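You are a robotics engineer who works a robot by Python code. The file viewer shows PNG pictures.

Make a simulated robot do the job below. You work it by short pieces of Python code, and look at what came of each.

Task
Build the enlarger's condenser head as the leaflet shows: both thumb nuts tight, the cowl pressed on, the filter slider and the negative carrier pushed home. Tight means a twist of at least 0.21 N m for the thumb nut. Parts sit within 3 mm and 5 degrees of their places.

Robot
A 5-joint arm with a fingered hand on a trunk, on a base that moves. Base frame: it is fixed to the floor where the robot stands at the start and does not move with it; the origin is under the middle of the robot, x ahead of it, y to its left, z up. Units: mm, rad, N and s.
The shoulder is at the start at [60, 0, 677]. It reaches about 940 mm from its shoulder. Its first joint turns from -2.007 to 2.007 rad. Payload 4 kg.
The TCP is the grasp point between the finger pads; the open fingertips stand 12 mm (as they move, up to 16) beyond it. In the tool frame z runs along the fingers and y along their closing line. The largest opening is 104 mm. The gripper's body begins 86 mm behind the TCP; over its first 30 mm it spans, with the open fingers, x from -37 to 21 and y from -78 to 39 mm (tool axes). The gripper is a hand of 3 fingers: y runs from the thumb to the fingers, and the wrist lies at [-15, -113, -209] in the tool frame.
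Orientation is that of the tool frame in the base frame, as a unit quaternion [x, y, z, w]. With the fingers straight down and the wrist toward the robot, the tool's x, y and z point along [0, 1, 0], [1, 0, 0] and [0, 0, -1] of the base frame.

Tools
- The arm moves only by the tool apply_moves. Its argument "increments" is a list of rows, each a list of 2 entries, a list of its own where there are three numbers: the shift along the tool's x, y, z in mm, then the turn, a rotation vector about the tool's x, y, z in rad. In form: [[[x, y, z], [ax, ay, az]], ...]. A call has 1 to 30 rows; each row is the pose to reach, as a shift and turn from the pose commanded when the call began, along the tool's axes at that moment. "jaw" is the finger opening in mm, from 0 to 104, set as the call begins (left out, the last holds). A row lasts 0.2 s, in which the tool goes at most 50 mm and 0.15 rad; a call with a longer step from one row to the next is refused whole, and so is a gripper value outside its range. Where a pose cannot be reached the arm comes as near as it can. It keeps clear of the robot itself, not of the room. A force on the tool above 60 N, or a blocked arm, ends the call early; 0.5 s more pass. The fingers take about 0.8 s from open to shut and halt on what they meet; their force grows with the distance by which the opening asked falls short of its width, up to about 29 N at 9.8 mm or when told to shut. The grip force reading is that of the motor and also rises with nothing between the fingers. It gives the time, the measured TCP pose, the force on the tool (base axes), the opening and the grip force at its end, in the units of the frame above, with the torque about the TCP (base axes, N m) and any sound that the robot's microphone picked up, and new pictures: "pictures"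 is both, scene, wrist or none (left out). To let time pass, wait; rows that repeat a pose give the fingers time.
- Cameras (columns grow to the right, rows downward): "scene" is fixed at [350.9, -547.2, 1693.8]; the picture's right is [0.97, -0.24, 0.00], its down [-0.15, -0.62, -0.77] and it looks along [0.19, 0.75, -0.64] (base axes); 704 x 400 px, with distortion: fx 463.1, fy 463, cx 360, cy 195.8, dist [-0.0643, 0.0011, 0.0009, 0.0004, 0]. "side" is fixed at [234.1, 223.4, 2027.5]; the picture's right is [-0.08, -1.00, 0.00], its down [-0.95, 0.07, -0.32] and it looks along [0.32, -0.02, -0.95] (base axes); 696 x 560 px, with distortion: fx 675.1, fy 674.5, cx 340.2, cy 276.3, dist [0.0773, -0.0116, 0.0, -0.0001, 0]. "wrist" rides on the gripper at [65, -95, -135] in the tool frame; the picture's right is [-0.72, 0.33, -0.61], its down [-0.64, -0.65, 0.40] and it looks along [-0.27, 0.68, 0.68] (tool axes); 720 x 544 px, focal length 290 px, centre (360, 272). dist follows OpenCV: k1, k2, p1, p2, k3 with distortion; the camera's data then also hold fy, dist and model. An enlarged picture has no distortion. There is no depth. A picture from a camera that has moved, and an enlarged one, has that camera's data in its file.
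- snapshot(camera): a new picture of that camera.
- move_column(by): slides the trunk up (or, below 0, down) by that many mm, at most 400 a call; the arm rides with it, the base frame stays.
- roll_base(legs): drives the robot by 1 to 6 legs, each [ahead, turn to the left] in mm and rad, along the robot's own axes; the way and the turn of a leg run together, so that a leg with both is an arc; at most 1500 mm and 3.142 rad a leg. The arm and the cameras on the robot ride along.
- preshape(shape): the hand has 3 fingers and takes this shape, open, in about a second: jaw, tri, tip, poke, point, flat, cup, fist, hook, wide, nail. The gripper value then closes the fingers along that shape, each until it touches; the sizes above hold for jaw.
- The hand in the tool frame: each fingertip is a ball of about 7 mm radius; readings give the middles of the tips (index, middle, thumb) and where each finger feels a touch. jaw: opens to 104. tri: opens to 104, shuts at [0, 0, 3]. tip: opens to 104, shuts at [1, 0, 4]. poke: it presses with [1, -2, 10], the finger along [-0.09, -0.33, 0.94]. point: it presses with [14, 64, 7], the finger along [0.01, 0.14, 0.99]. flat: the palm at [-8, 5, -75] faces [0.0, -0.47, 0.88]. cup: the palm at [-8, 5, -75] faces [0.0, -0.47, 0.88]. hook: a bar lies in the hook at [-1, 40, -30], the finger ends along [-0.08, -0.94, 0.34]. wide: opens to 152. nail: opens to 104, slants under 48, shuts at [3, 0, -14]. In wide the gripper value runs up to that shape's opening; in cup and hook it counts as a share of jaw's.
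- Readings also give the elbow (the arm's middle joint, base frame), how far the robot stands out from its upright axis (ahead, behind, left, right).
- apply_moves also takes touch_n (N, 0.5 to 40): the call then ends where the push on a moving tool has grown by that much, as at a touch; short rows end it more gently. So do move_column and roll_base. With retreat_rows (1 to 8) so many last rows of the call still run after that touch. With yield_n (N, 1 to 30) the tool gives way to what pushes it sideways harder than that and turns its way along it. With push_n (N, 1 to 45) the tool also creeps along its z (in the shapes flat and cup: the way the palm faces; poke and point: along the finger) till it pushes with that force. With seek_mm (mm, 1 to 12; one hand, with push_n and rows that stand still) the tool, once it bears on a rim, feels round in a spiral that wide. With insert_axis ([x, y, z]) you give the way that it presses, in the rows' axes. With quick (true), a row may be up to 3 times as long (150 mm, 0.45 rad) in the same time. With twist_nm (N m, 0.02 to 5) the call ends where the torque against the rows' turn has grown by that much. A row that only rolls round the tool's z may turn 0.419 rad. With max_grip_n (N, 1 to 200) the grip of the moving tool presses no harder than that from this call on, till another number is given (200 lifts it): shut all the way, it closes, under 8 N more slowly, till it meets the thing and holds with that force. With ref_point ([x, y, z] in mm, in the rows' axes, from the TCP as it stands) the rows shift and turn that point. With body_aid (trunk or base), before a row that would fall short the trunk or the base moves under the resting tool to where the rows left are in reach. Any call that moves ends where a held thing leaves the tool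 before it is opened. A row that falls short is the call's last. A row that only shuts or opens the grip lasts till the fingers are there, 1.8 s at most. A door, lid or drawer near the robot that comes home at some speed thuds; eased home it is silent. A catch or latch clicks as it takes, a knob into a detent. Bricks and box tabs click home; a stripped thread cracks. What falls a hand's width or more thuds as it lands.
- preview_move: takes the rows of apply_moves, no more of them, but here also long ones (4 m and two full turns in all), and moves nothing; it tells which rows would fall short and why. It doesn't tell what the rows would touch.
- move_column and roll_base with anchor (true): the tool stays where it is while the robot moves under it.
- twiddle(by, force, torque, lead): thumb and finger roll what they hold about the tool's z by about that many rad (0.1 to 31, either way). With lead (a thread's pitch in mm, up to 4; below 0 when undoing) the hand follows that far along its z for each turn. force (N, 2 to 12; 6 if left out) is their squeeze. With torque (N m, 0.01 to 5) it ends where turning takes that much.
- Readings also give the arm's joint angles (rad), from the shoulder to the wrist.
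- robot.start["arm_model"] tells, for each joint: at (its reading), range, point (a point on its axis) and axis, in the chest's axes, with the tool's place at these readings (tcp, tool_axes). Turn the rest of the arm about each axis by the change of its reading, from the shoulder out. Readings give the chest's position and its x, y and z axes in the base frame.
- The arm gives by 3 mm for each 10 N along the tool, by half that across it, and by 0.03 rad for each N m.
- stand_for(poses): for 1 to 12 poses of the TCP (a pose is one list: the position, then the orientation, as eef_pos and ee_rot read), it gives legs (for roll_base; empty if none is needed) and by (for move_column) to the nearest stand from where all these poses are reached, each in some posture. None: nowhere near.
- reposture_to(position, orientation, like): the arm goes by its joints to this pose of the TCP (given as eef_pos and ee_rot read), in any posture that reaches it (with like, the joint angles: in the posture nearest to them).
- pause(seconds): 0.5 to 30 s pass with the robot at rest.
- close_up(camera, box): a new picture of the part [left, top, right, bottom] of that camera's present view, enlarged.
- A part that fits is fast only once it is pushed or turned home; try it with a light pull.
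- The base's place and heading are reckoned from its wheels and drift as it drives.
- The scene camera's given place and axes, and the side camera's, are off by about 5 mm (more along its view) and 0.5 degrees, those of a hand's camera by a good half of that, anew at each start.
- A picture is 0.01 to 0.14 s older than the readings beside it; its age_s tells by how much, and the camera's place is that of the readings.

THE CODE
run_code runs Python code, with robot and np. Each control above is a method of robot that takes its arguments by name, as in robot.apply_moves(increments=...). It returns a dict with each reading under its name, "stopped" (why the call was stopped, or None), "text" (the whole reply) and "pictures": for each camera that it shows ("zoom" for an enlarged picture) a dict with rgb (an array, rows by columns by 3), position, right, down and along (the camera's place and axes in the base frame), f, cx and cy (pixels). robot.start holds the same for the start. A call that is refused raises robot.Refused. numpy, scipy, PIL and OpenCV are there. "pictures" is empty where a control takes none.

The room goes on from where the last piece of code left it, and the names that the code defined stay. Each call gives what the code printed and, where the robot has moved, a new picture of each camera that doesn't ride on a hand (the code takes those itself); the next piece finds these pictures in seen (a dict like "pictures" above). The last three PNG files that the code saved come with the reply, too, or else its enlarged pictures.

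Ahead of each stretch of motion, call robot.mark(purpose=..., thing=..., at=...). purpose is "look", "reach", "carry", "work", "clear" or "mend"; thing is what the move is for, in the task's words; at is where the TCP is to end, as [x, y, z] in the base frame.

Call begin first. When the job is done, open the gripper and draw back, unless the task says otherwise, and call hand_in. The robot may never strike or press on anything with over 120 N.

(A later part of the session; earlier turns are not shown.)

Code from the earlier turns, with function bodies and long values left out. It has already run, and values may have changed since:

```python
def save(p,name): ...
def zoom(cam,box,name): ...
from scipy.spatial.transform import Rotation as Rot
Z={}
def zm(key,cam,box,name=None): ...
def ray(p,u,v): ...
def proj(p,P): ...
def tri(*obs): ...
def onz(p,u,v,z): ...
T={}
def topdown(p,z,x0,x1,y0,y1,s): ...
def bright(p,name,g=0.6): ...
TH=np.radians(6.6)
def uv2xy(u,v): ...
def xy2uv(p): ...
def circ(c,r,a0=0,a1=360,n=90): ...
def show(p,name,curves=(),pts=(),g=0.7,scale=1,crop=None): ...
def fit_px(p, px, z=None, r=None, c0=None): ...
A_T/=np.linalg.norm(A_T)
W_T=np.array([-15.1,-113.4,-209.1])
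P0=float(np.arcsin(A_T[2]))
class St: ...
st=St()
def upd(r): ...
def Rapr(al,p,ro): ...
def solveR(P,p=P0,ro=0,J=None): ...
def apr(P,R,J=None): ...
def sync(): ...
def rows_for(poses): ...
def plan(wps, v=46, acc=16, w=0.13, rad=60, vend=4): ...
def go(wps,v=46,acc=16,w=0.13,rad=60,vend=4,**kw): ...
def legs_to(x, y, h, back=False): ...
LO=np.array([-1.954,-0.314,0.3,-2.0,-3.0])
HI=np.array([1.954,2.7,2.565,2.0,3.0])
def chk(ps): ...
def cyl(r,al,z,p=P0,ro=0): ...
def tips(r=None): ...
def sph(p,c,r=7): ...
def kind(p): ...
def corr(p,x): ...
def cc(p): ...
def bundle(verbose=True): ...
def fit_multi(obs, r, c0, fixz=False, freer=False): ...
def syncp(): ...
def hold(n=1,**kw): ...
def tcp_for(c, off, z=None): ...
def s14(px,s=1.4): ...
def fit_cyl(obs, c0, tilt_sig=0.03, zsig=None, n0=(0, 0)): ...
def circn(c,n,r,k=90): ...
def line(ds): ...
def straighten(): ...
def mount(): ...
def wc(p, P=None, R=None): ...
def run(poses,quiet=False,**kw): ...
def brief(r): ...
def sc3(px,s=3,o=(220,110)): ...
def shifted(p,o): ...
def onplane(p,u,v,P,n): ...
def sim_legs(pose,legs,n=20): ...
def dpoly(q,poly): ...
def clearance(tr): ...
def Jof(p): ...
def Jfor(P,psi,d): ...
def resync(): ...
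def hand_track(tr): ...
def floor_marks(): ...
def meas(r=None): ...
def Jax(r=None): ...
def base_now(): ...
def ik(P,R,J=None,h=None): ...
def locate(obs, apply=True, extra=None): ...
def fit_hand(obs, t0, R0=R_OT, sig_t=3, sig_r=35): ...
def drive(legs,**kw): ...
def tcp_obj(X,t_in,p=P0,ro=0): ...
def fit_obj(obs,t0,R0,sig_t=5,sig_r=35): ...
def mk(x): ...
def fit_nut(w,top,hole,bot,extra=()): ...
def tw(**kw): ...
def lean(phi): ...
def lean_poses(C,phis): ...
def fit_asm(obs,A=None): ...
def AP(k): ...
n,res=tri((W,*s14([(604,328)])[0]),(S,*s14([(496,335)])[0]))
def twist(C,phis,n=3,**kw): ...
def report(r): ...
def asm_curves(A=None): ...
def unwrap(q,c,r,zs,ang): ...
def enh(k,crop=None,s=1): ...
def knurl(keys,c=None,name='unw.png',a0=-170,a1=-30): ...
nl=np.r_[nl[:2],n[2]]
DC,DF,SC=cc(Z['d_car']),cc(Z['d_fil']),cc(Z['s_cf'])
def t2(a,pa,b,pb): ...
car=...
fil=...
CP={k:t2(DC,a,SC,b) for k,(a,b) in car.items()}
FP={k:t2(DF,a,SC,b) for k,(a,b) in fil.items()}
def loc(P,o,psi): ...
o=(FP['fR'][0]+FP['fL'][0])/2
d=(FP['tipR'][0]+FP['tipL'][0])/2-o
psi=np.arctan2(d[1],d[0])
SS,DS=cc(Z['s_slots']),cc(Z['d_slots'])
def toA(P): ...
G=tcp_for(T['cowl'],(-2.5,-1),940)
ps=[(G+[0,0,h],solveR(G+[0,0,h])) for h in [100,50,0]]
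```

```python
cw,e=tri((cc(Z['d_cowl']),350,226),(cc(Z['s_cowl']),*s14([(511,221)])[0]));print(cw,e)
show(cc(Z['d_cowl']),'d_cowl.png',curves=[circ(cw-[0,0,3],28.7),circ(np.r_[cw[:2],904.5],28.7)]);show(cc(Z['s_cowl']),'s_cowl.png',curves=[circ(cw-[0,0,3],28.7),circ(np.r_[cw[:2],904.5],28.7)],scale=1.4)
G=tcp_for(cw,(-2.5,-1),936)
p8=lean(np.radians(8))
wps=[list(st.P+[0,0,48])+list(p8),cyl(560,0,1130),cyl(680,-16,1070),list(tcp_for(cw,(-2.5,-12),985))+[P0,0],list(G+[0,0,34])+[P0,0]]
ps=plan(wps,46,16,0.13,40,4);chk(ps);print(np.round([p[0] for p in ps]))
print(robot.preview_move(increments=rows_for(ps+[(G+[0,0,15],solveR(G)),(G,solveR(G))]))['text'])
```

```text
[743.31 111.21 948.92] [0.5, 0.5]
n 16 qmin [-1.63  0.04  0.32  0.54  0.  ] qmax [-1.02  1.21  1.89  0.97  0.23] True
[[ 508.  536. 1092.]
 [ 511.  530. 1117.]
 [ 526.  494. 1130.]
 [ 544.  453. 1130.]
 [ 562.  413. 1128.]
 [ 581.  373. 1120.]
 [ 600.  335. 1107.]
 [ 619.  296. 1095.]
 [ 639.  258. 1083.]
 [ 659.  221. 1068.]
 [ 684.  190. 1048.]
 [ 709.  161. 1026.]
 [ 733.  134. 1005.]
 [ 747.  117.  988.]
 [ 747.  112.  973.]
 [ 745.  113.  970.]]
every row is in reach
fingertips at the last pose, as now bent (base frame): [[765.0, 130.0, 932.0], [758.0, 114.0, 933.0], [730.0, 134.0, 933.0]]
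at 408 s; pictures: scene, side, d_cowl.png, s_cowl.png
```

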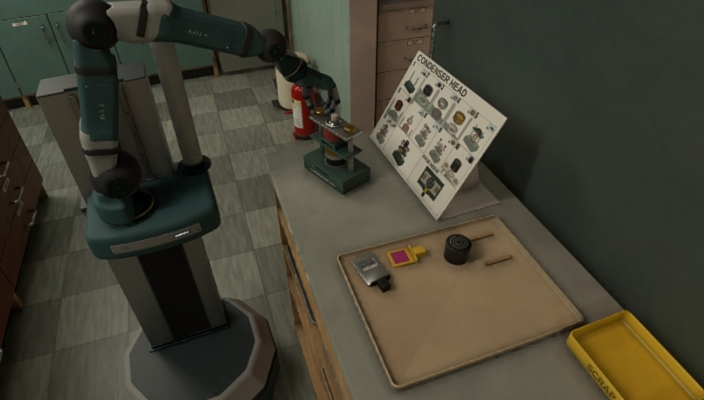

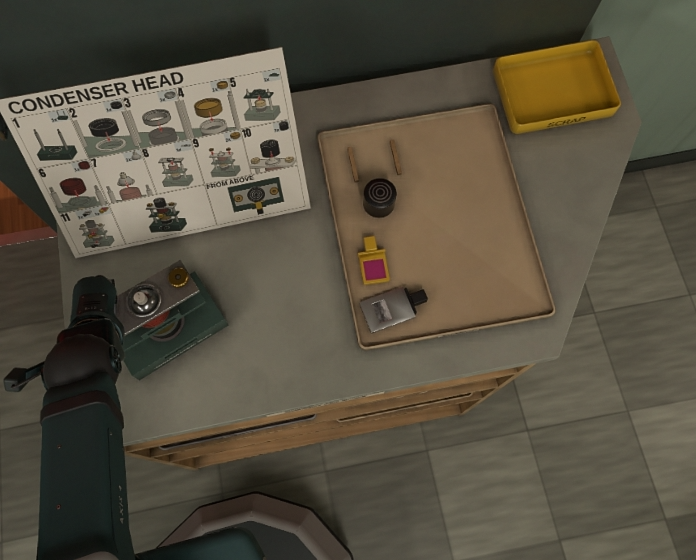

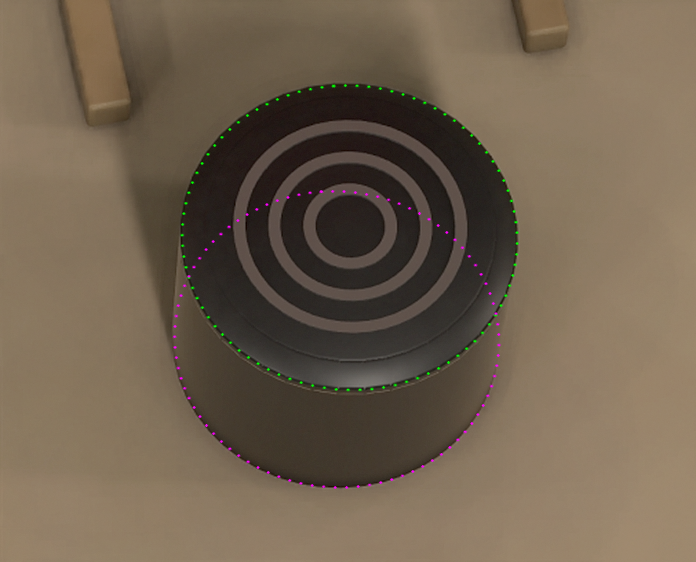

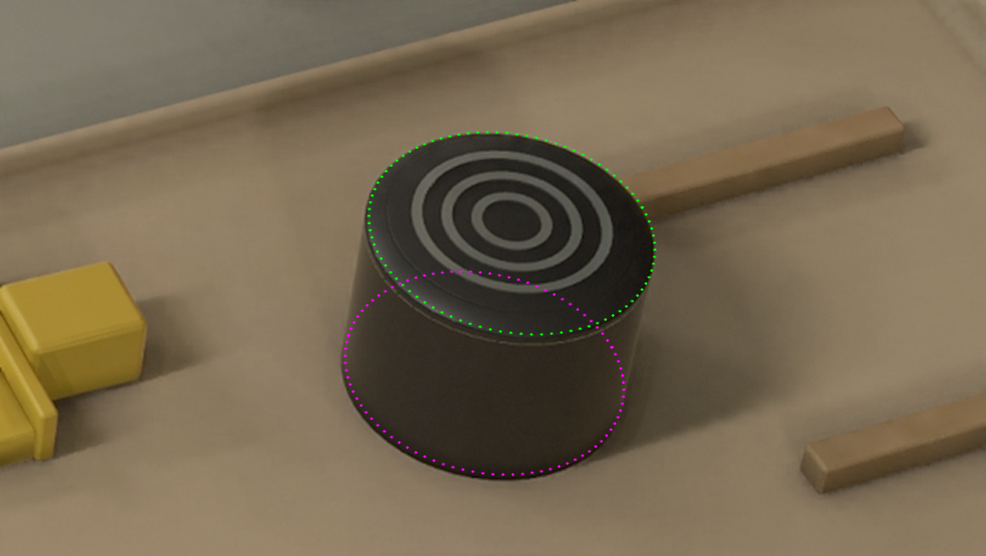

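```python
robot.mark(purpose='clear',thing='thumb nut',at=(st.P+[0,0,45]).tolist())
r=hold(1,jaw=38,quiet=True);report(r)
robot.mark(purpose='reach',thing='cowl',at=G.tolist())
r=run(ps,jaw=78,quiet=True);report(r)
zm('w65','wrist',[195,225,455,465]);show(wc('w65'),'w65.png',curves=[circ(cw-[0,0,3],28.7),circ(cw,7.8)],pts=[cw],scale=1.4)
```

```text
stop None | F tool [ 1.3  0.2 -0.3] Fw [0.1 1.2 0.5] | tq [0.03, 0.02, -0.03] | w 38.7 g 0.0 | yaw 1.6 d [ 1.9 -0.4  0.6]
     tips [[6.2, 27.2, 4.4], [-12.1, 26.4, 3.0], [-0.9, -28.4, 3.2]] touch None []
stop None | F tool [-0.3  0.3 -0.1] Fw [ 0.2 -0.4  0.1] | tq [0.01, -0.02, -0.03] | w 78.0 g 0.0 | yaw -22.6 d [ 0.3 -1.4 -0.4]
     tips [[5.8, 46.0, 3.8], [-10.9, 46.0, 4.6], [0.0, -47.4, 2.2]] touch None []
at 412 s; pictures: scene, side, w65.png
```

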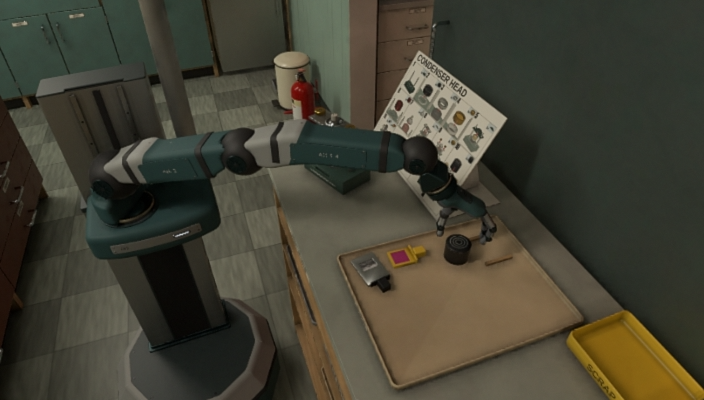

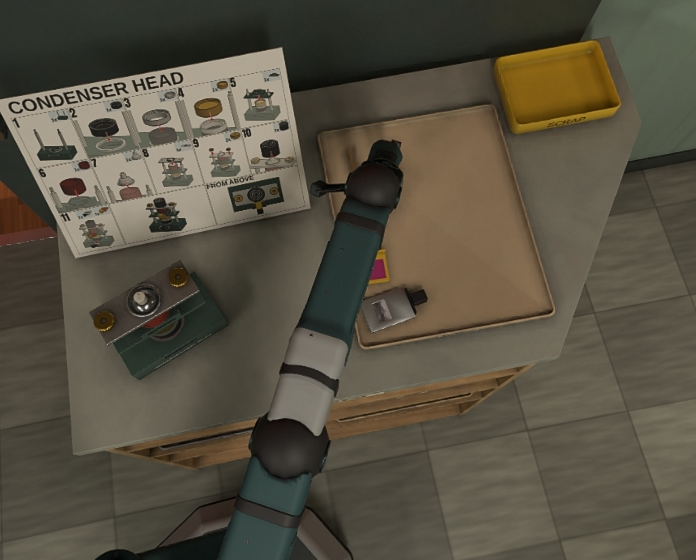

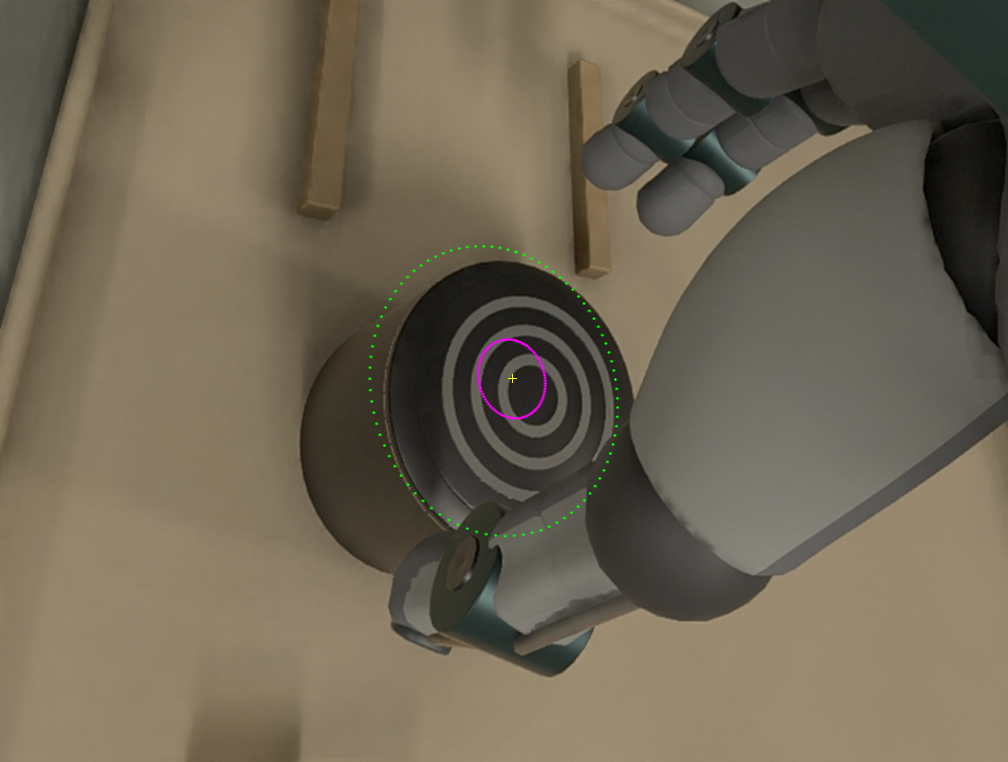

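```python
c=onz(wc('w65'),*s14([(532,396)])[0],948.9);print(c,c-cw,st.R.T@(c-st.P))
G=tcp_for(c,(-2.5,0.3),936);d=G-st.P;print(d)
robot.mark(purpose='reach',thing='cowl',at=G.tolist())
r=run(line([d*[0.6,0.6,0.2],d*[1,1,0.5],d*[1,1,0.78],d*[1,1,0.94],d]),quiet=True);report(r)
r=hold(3,jaw=0,max_grip_n=16,quiet=True);report(r)
zm('w66','wrist',[195,225,455,465]);show(wc('w66'),'w66.png',curves=[circ(c-[0,0,3],28.7),circ(c,7.8)],pts=[c],scale=1.4)
```

```text
[740.66 106.25 948.9 ] [-2.64 -4.96 -0.02] [-8.09 -1.54 21.1 ]
[ -3.82  -4.46 -34.  ]
stop None | F tool [ 0.5  0.4 -0.3] Fw [0.6 0.3 0.3] | tq [0.0, 0.05, 0.0] | w 78.0 g 0.1 | yaw -23.0 d [-0.3 -1.8 -0.5]
     tips [[5.8, 46.0, 3.8], [-10.9, 46.0, 4.6], [0.0, -47.4, 2.2]] touch None []
stop None | F tool [0.  0.  0.1] Fw [ 0.  -0.  -0.1] | tq [0.0, 0.02, 0.02] | w 49.3 g 15.8 | yaw -23.0 d [-0.2 -1.7 -0.5]
     tips [[5.7, 28.8, 4.5], [-10.8, 30.1, 3.5], [0.0, -35.9, 3.0]] touch [[4.6, 25.3, 4.6], [-9.5, 25.2, 3.9], [-0.9, -31.4, 3.3]] []
at 416 s; pictures: scene, side, w66.png
```

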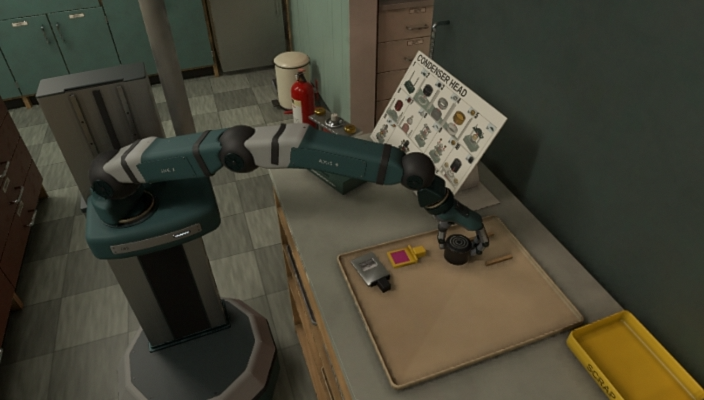

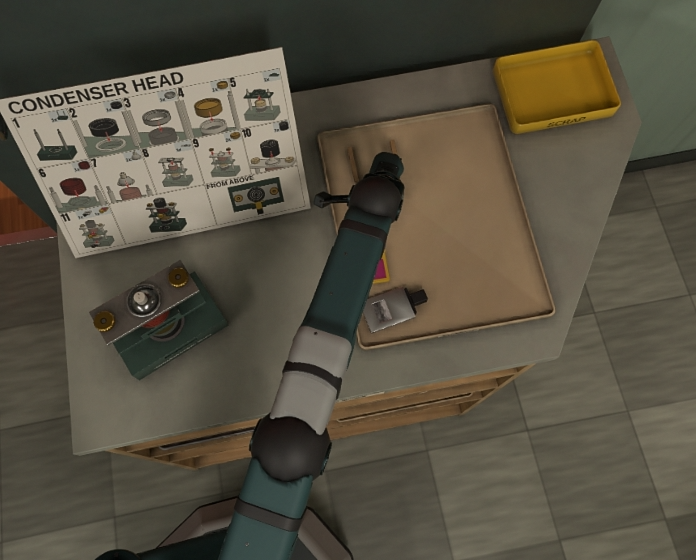

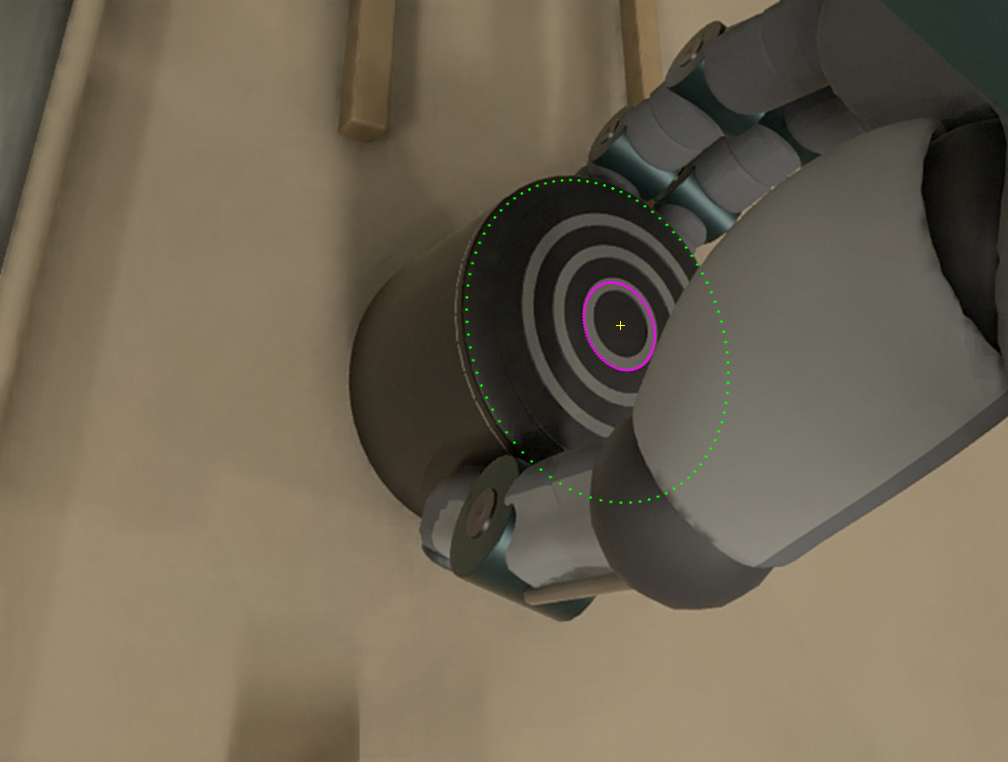

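```python
Cc=np.array([538.05,485.4,1066.6])
H=tcp_for(Cc,(-2.5,0.3),1066.6+31.5+15)
robot.mark(purpose='carry',thing='cowl',at=H.tolist())
wps=[list(st.P+[-2,1,36])+[P0,0],cyl(700,-19,1060),cyl(575,-4,1146),list(H+[0,0,32])+[P0,0],list(H)+[P0,0]]
ps=plan(wps,46,16,0.13,30,4);chk(ps);print(np.round([p[0] for p in ps]))
r=run(ps,quiet=True);report(r)
zm('w67','wrist',[195,225,455,465]);show(wc('w67'),'w67.png',curves=[circ(Cc+[0,0,5],25.5),circ(Cc+[0,0,15],28.9),circ(Cc,25.5)],scale=1.4)
zm('s67','scene',[312,90,356,134]);A0=AP([0,0,1066.6]);show(cc(Z['s67']),'s67.png',curves=[circ(A0+[0,0,5],25.5),circ(A0+[0,0,15],28.9),circ(A0,25.5)],scale=1.4)
```

```text
n 15 qmin [-1.54  0.1   0.58  0.63 -0.  ] qmax [-1.01  1.13  1.75  0.8   0.  ] True
[[ 741.  109.  947.]
 [ 735.  114.  973.]
 [ 713.  134. 1004.]
 [ 688.  157. 1034.]
 [ 665.  185. 1062.]
 [ 646.  222. 1081.]
 [ 628.  260. 1098.]
 [ 610.  299. 1116.]
 [ 592.  337. 1133.]
 [ 575.  378. 1145.]
 [ 560.  421. 1146.]
 [ 547.  461. 1145.]
 [ 538.  485. 1133.]
 [ 537.  488. 1117.]
 [ 537.  488. 1113.]]
stop None | F tool [ 0.2 -0.2  0.2] Fw [-0.2  0.2 -0.2] | tq [-0.03, 0.04, -0.03] | w 48.2 g 15.7 | yaw 7.1 d [ 2.2 -0.3  1. ]
     tips [[5.7, 28.8, 4.5], [-10.6, 28.8, 3.9], [-1.7, -37.4, 3.4]] touch [[4.5, 25.0, 4.2], [-10.5, 24.8, 4.4], [-1.0, -32.3, 2.9]] []
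at 419 s; pictures: scene, side, w67.png, s67.png
```

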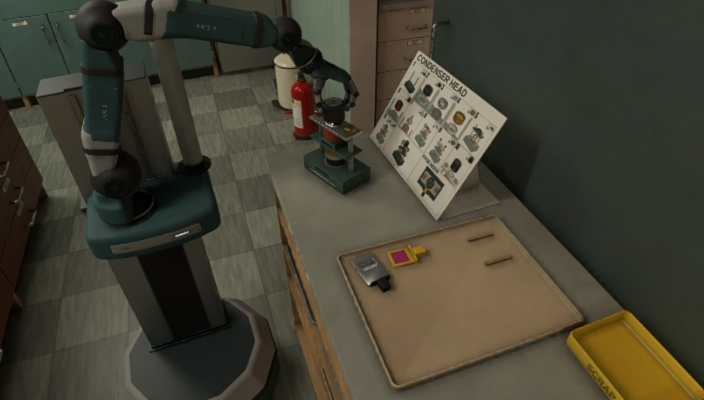

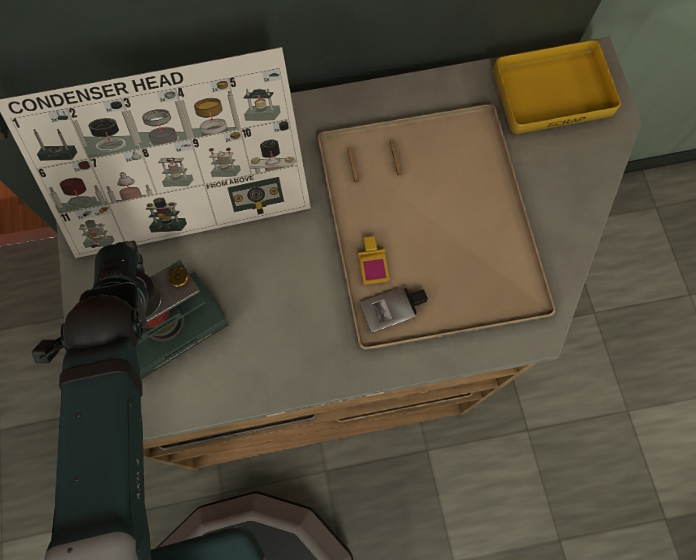

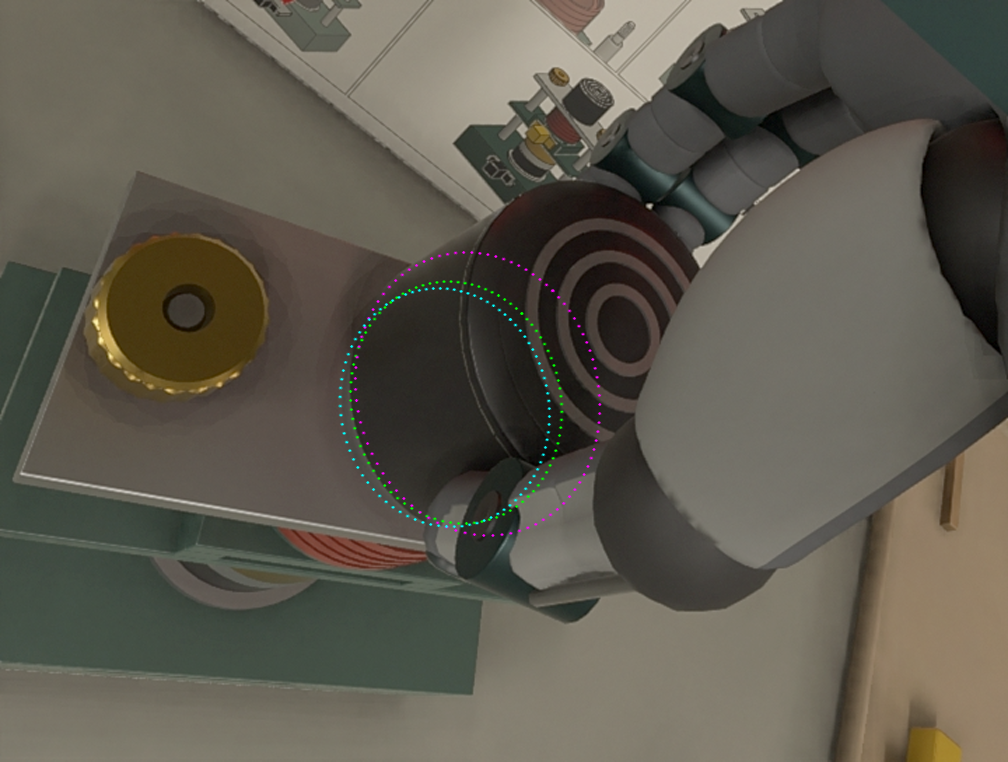

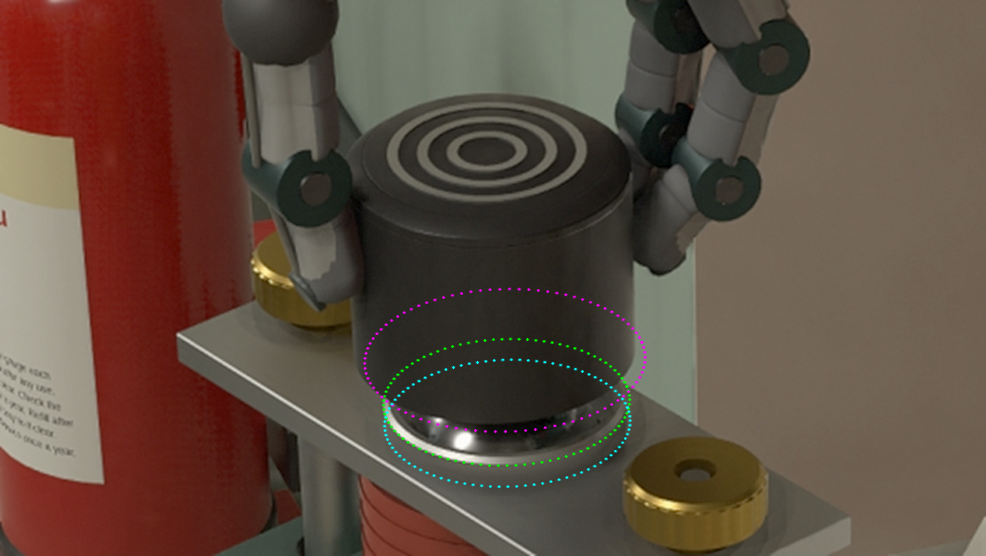

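```python
W=wc('w67');S=cc(Z['s67'])
nlw=onz(W,*s14([(189,307)])[0],1081.4);print('left nut by wrist',nlw,'true',nl)
dW=np.r_[(nl-nlw)[:2],0]
W2=shifted(W,dW) if False else dict(W,position=W['position']+dW)
ct,e=tri((W2,*s14([(624,329)])[0]),(S,*s14([(486,152)])[0]));print('cowl top',ct,e)
mid=(nl+n)/2;print('mid of nuts',mid,A0, 'diff',mid-ct)
show(S,'s67.png',curves=[circ(np.r_[mid[:2],1071.6],25.3),circ(ct-[0,0,44.4],28.9),circ(ct-[0,0,3.5],28.9)],scale=1.4)
show(W2,'w67.png',curves=[circ(np.r_[mid[:2],1071.6],25.3),circ(ct-[0,0,44.4],28.9),circ(ct-[0,0,3.5],28.9)]+asm_curves(),scale=1.4)
```

```text
left nut by wrist [ 508.74  538.2  1081.4 ] true [ 509.4   539.01 1081.34]
cowl top [ 536.74  486.3  1128.76] [0.2, 0.2]
mid of nuts [ 538.24  486.13 1081.34] [ 538.99  485.76 1066.6 ] diff [  1.5   -0.17 -47.41]
at 419 s; pictures: s67.png, w67.png
```

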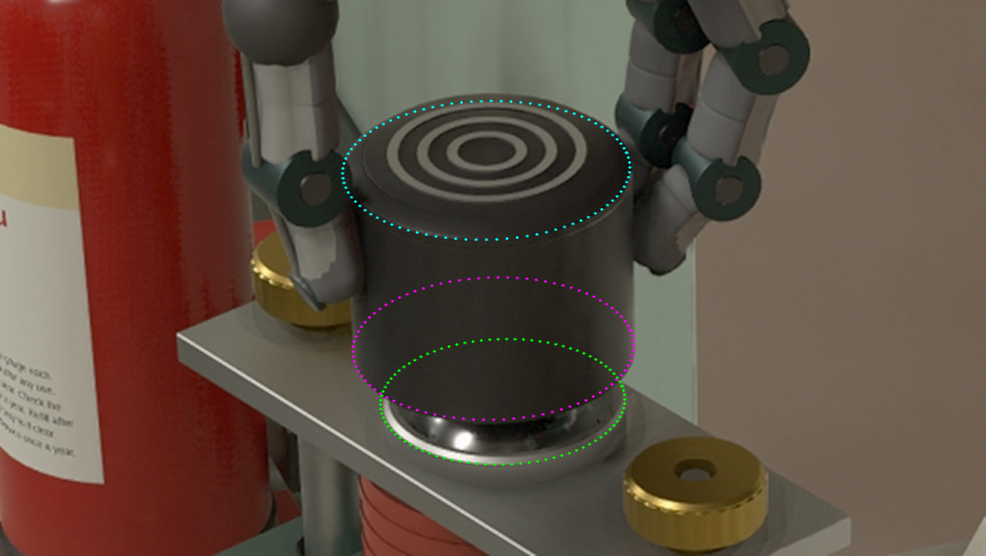

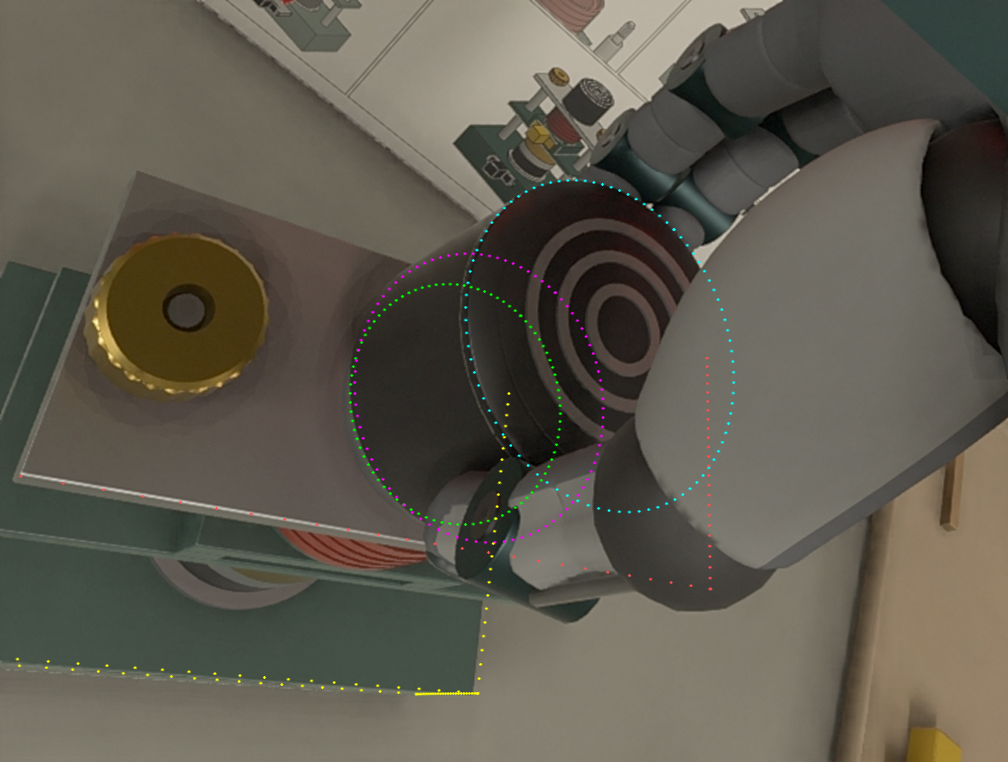

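```python
d=np.array([1.7,-0.25,-18.0]);z0=meas()[0][2];P_h=st.P.copy()
robot.mark(purpose='work',thing='cowl',at=(st.P+d).tolist())
r=run(line([d*[0.7,0.7,0.15],d*[1,1,0.35],d*[1,1,0.52],d*[1,1,0.64],d*[1,1,0.74],d*[1,1,0.84],d*[1,1,0.93],d]),touch_n=5,quiet=True);report(r);print(meas()[0][2]-z0,st.P)
zm('s68','scene',[312,90,356,134]);show(cc(Z['s68']),'s68.png',curves=[circ(np.r_[mid[:2],1066.6],28.9),circ(np.r_[mid[:2],1071.6],28.9)],scale=1.4)
```

```text
stop None | F tool [ 0.1  0.5 -1. ] Fw [0.5 0.2 1. ] | tq [-0.01, 0.04, 0.0] | w 48.0 g 15.6 | yaw 7.1 d [ 1.  -0.7  1.2]
     tips [[5.7, 28.8, 4.5], [-10.6, 28.8, 3.9], [-1.7, -37.4, 3.4]] touch [[4.9, 24.8, 3.3], [-10.3, 25.2, 3.7], [-1.2, -32.4, 3.5]] []
-17.799999999999955 [ 539.15  487.59 1095.1 ]
at 421 s; pictures: scene, side, s68.png
```

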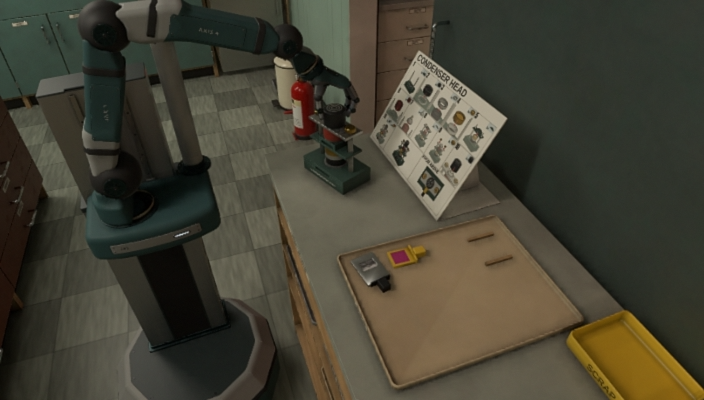

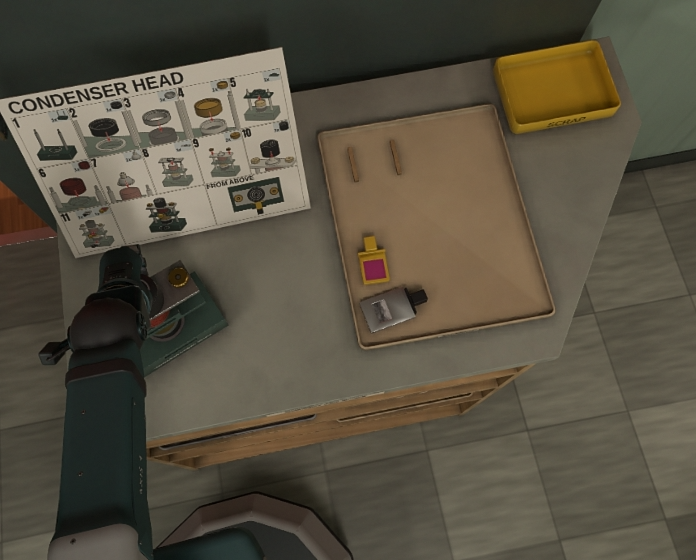

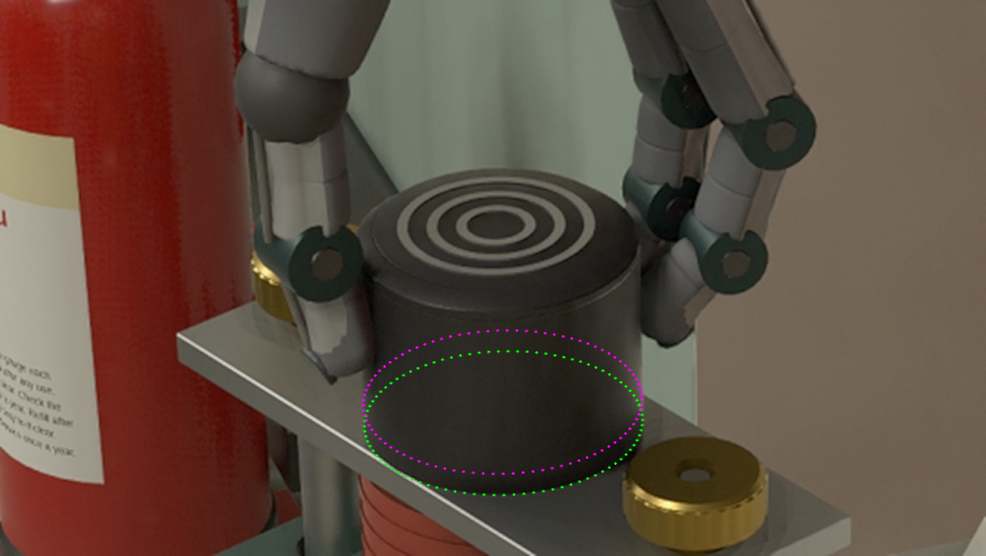

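```python
P_c=st.P.copy()
robot.mark(purpose='work',thing='cowl',at=(st.P+[0,0,-6]).tolist())
r=run(line([[0,0,-h] for h in [1.2,2.6,4,5.4,6.8,8]]),touch_n=20,max_grip_n=22,quiet=True);report(r);print(meas()[0][2]-z0,st.P);print(r['text'])
zm('s69','scene',[312,90,356,134]);show(cc(Z['s69']),'s69.png',curves=[circ(np.r_[mid[:2],1066.6],28.9),circ(np.r_[mid[:2],1071.6],28.9)],scale=1.4)
```

```text
stop None | F tool [ -1.1  -1.3 -15.2] Fw [-1.1 -1.3 15.2] | tq [-0.02, 0.11, -0.07] | w 46.4 g 21.5 | yaw 7.2 d [ 1.6 -0.8  8.1]
     tips [[6.4, 28.0, 4.8], [-11.7, 29.1, 3.7], [-0.8, -36.6, 3.5]] touch [[5.5, 25.3, 4.3], [-10.4, 24.6, 3.9], [-0.6, -31.1, 3.1]] ['heard: snap']
-18.899999999999864 [ 539.15  487.59 1087.1 ]
time_s: 422.4
eef_pos: [535.8, 500.2, 1095.2]
ee_rot: [0.655, 0.756, 0.002, 0.002]
ft_force: [-1.1, -1.3, 15.2]
torque: [-0.02, 0.11, -0.07]
gripper_width: 46.4
grip_force: 21.5
shape: jaw
fingertips: [[6.4, 28.0, 4.8], [-11.7, 29.1, 3.7], [-0.8, -36.6, 3.5]]
touch: [[5.5, 25.3, 4.3], [-10.4, 24.6, 3.9], [-0.6, -31.1, 3.1]]
joint angles: [-1.536, 0.134, 0.0, 1.78, 0.0, 0.576, -0.002]
elbow: [80.0, 421.4, 1386.8]
joints allow a turn about the tool's z of: [0.0, 0.0]
trunk travel left (down, up): [-570.0, 420.0]
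robot x, y, heading: [-9.3, 470.7, -1.398]
stands out: [286.0, 286.0, 607.0, 326.0]
chest position: [-10.6, 467.5, 1058.1]
chest axes: [[0.1741, -0.9847, 0.0], [0.9847, 0.1741, 0.001], [-0.001, -0.0002, 1.0]]
heard: snap
stops so far: 1
at 422 s; pictures: scene, side, s69.png
```

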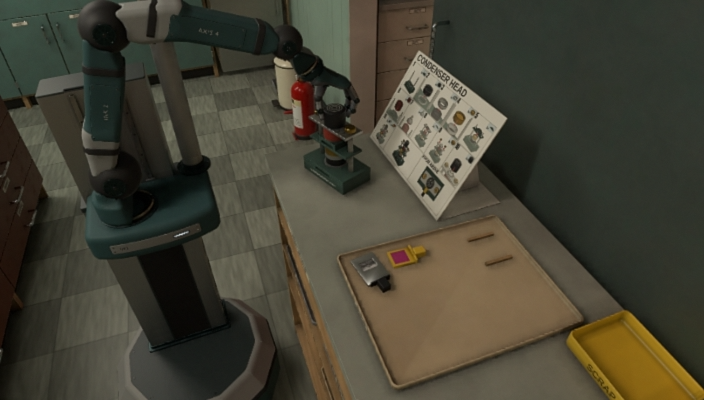

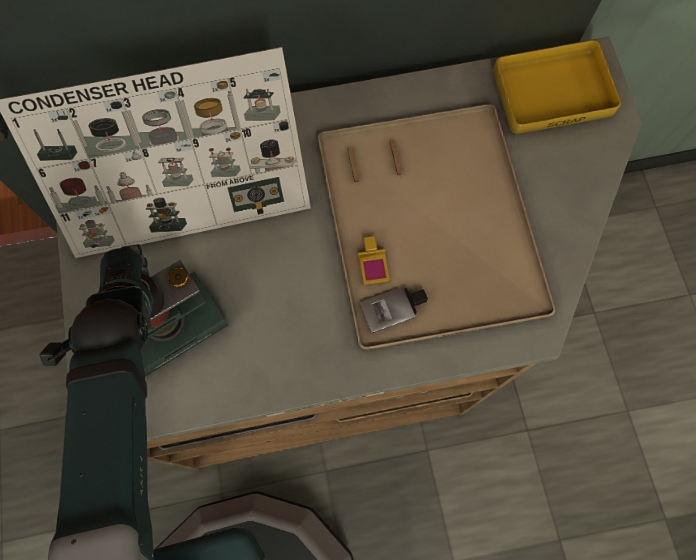

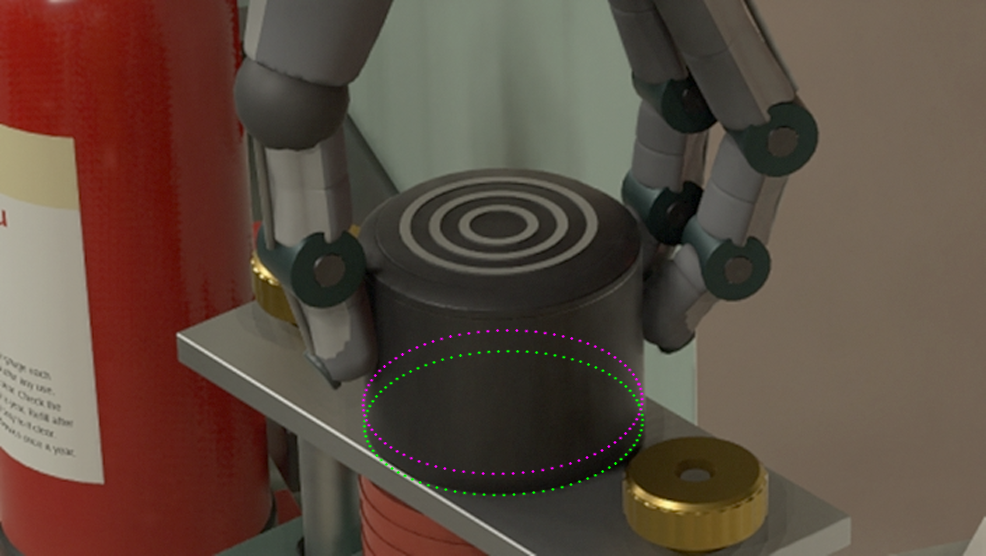

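```python
r=run(line([[0,0,h] for h in [3,6,7.6,8.3]])+line([[0,0,8.3]])*2,quiet=True);report(r)
zm('s70','scene',[312,90,356,134]);show(cc(Z['s70']),'s70.png',curves=[circ(np.r_[mid[:2],1066.6],28.9)],scale=1.4)
```

```text
stop None | F tool [-0.6  1.6 -3.2] Fw [ 1.7 -0.4  3.2] | tq [0.0, 0.03, -0.02] | w 46.3 g 21.8 | yaw 7.0 d [ 0.8 -1.4  0.1]
     tips [[6.4, 29.4, 4.0], [-11.7, 29.1, 3.7], [-0.8, -36.6, 3.5]] touch [[5.0, 24.4, 4.4], [-9.7, 24.7, 4.3], [-0.9, -30.8, 3.5]] []
at 424 s; pictures: scene, side, s70.png
```

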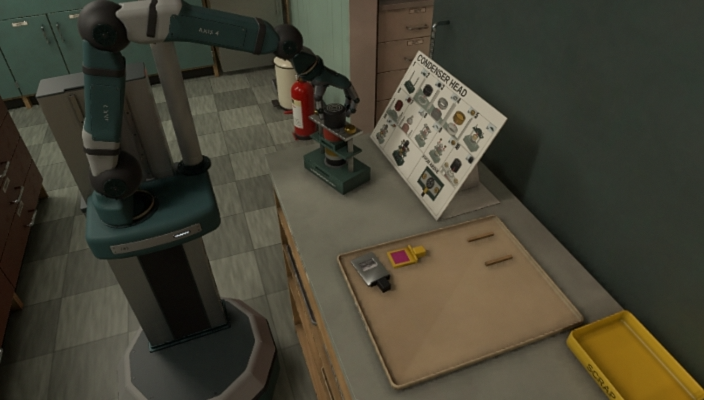

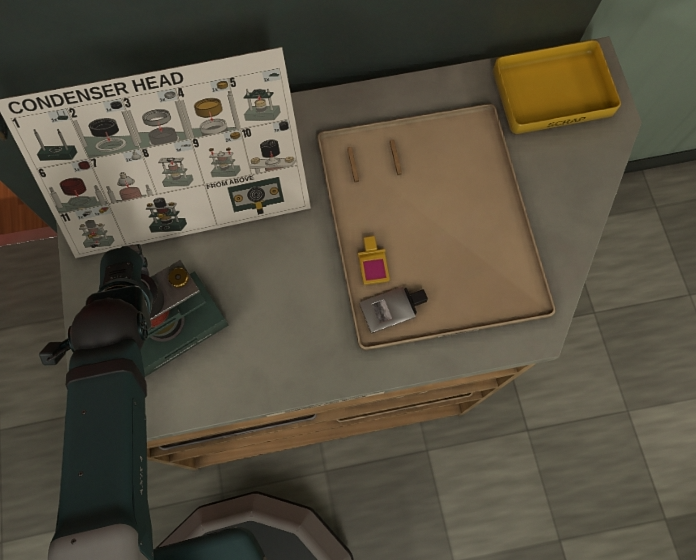

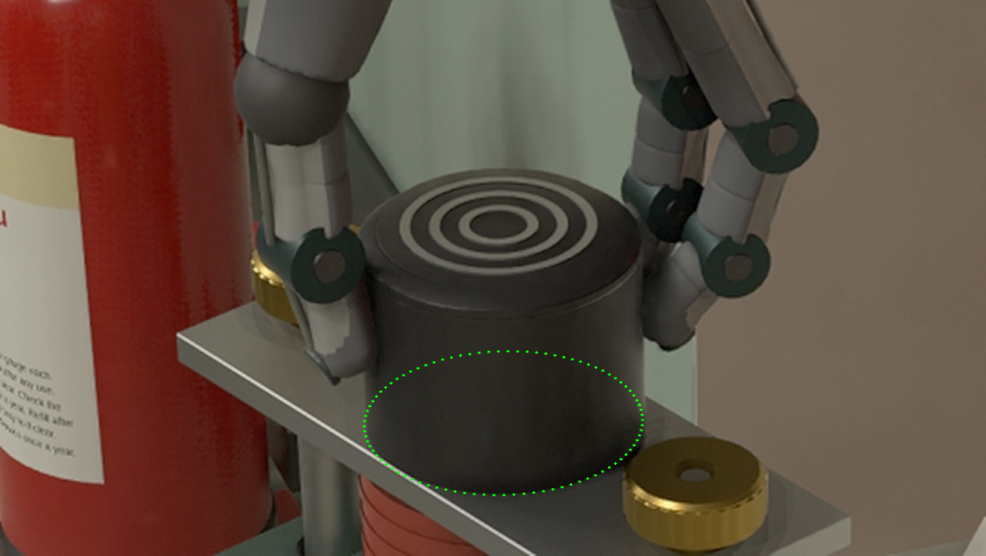

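```python
r=run(line([[0,0,h] for h in [1.7,3.0,3.0,3.0]]),quiet=True);report(r)
zm('s71','scene',[312,90,356,134]);show(cc(Z['s71']),'s71.png',curves=[circ(np.r_[mid[:2],1066.6],28.9)],scale=1.4)
Fz=r['mean force'][2]
if Fz<-1.2:
    robot.mark(purpose='clear',thing='cowl',at=(st.P+[0,0,42]).tolist())
    r=run(line([[0,0,h] for h in [0,0,8,24,37,42]]),jaw=70,quiet=True);report(r)
```

```text
stop None | F tool [-1.6 -0.8  3.2] Fw [-0.6 -1.7 -3.2] | tq [0.04, 0.02, 0.08] | w 45.7 g 21.7 | yaw 7.0 d [ 0.5 -0.9 -2.4]
     tips [[6.8, 28.5, 3.9], [-10.2, 28.2, 3.5], [-0.8, -36.6, 3.5]] touch [[4.9, 26.0, 4.9], [-10.9, 25.3, 4.1], [-1.3, -31.6, 2.9]] []
stop None | F tool [-0.4  0.6 -0.3] Fw [ 0.6 -0.3  0.3] | tq [0.0, 0.02, 0.0] | w 72.3 g 0.0 | yaw 7.0 d [ 1.8 -1.3  0.7]
     tips [[6.0, 42.5, 5.0], [-10.8, 42.0, 4.0], [0.2, -43.3, 2.5]] touch None []
at 427 s; pictures: scene, side, s71.png
```

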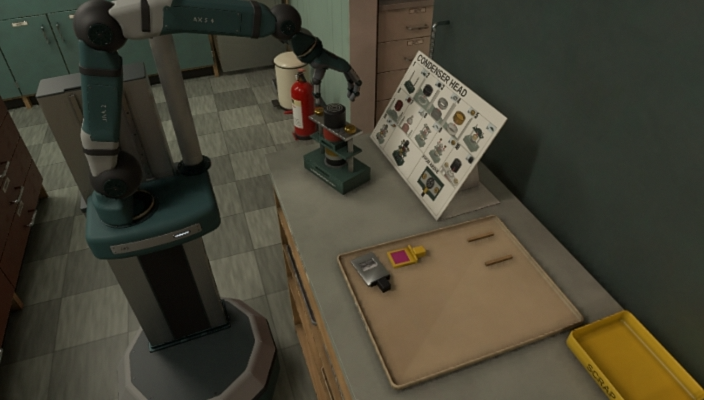

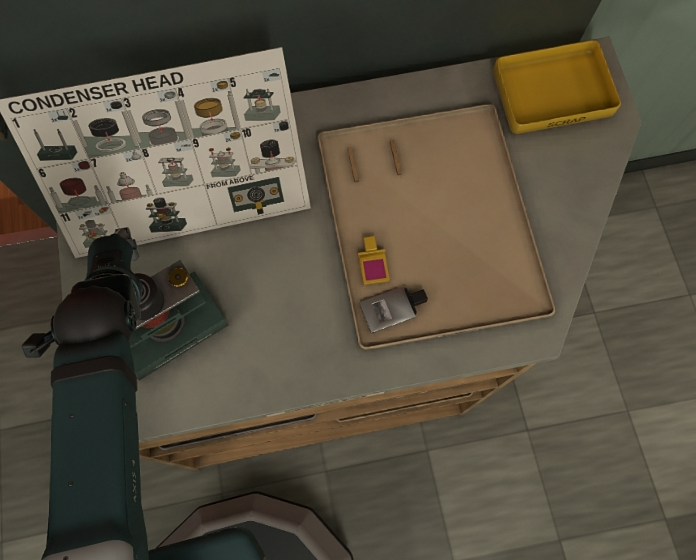

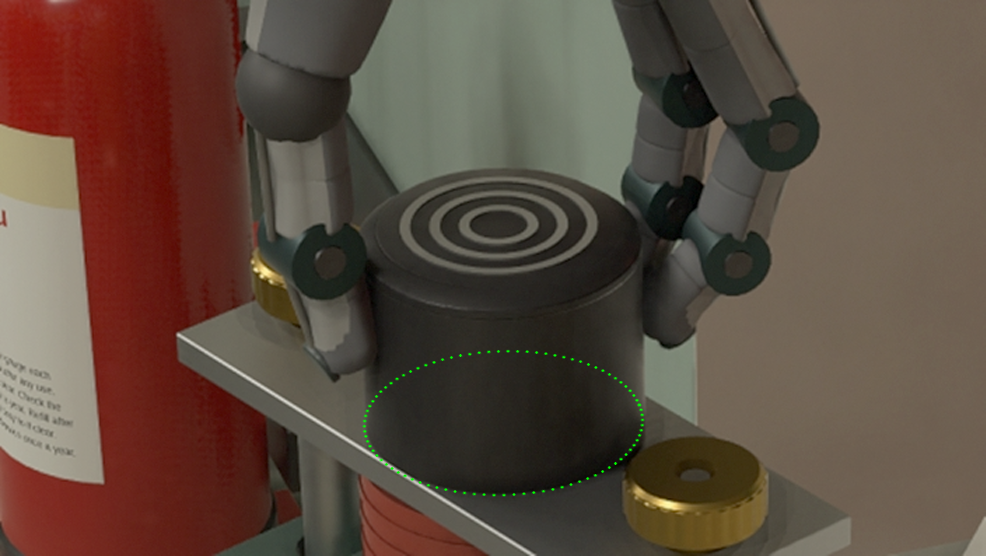

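```python
def Rz(a): return Rot.from_euler('z',a).as_matrix()
def part_frame(o,psi): return (np.array(o,float),Rz(psi-np.pi/2))
def box(x0,x1,y0,y1,z0,z1): return np.array([[x0,x1],[y0,y1],[z0,z1]],float)
CARM=[box(-28.65,28.65,0,80.3,0,6.3),box(-24,24,-4,0,0,13),box(-10,10,-30,-4,0,16)]
FILM=[box(-23.1,23.1,0,52.5,0,6.8),box(-24,24,-4,0,0,13),box(-10,10,-30,-4,0,16)]
def edges(F,M,n=12):
    out=[]
    for b in M:
        pts=[]
        for ax in range(3):
            o=[a for a in range(3) if a!=ax]
            for i in range(2):
                for j in range(2):
                    m=max(3,int((b[ax,1]-b[ax,0])/2.0));p=np.zeros((m,3));p[:,ax]=np.linspace(*b[ax],m);p[:,o[0]]=b[o[0],i];p[:,o[1]]=b[o[1],j];pts.append(p)
        out.append(F[0]+np.vstack(pts)@F[1].T)
    return out
Fc=part_frame([551.35,77.93,904.5],np.radians(105.4))
d=np.array([np.cos(np.radians(184)),np.sin(np.radians(184)),0]);Ff=part_frame(np.array([645.37,134,904.5])+2*d,np.radians(184))
show(DC,'d_car.png',curves=edges(Fc,CARM),scale=1.4);show(SC,'s_cf.png',curves=edges(Fc,CARM)+edges(Ff,FILM),scale=1.4);show(DF,'d_fil.png',curves=edges(Ff,FILM),scale=1.4)
def grip_pose(F,phi,yz=(-18.2,10.5),ty=0.0):
    c,s=np.cos(np.radians(phi)),np.sin(np.radians(phi))
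    Rl=np.array([[0,c,s],[1,0,0],[0,s,-c]]).T
    R=F[1]@Rl;return F[0]+F[1]@[0,yz[0],yz[1]]-R@[-2.5,ty,4.0],R
def J_for(P,R,r):
    a=R@A_T;a=a[:2]/np.linalg.norm(a[:2]);W=P+R@W_T
    return W[:2]-a*(r-(P-W)[:2]@a),np.arctan2(a[1],a[0])
Pp,Rp=grip_pose(Fc,12)
for r_ in [520,560,600]:
    J,al=J_for(Pp,Rp,r_);print(r_,xy2uv(J),np.degrees(al-TH),np.degrees(Rot.from_matrix(solveR(Pp,*lean(np.radians(12)),J=J)@Rp.T).as_rotvec()))
print(xy2uv(base_now()),np.degrees(base_now()[2]-TH))
```

```text
Traceback (most recent call last):
  File "code141", line 30, in <module>
    J,al=J_for(Pp,Rp,r_);print(r_,xy2uv(J),np.degrees(al-TH),np.degrees(Rot.from_matrix(solveR(Pp,*lean(np.radians(12)),J=J)@Rp.T).as_rotvec()))
                                                                                        ~~~~~~^^^^^^^^^^^^^^^^^^^^^^^^^^^^^^
  File "code13", line 20, in solveR
    off=(W-J)[:2]@np.array([-np.sin(al),np.cos(al)]); al+=off/np.hypot(*(P-J)[:2])
         ~^~
ValueError: operands could not be broadcast together with shapes (3,) (2,)
at 427 s; pictures: d_car.png, s_cf.png, d_fil.png
```

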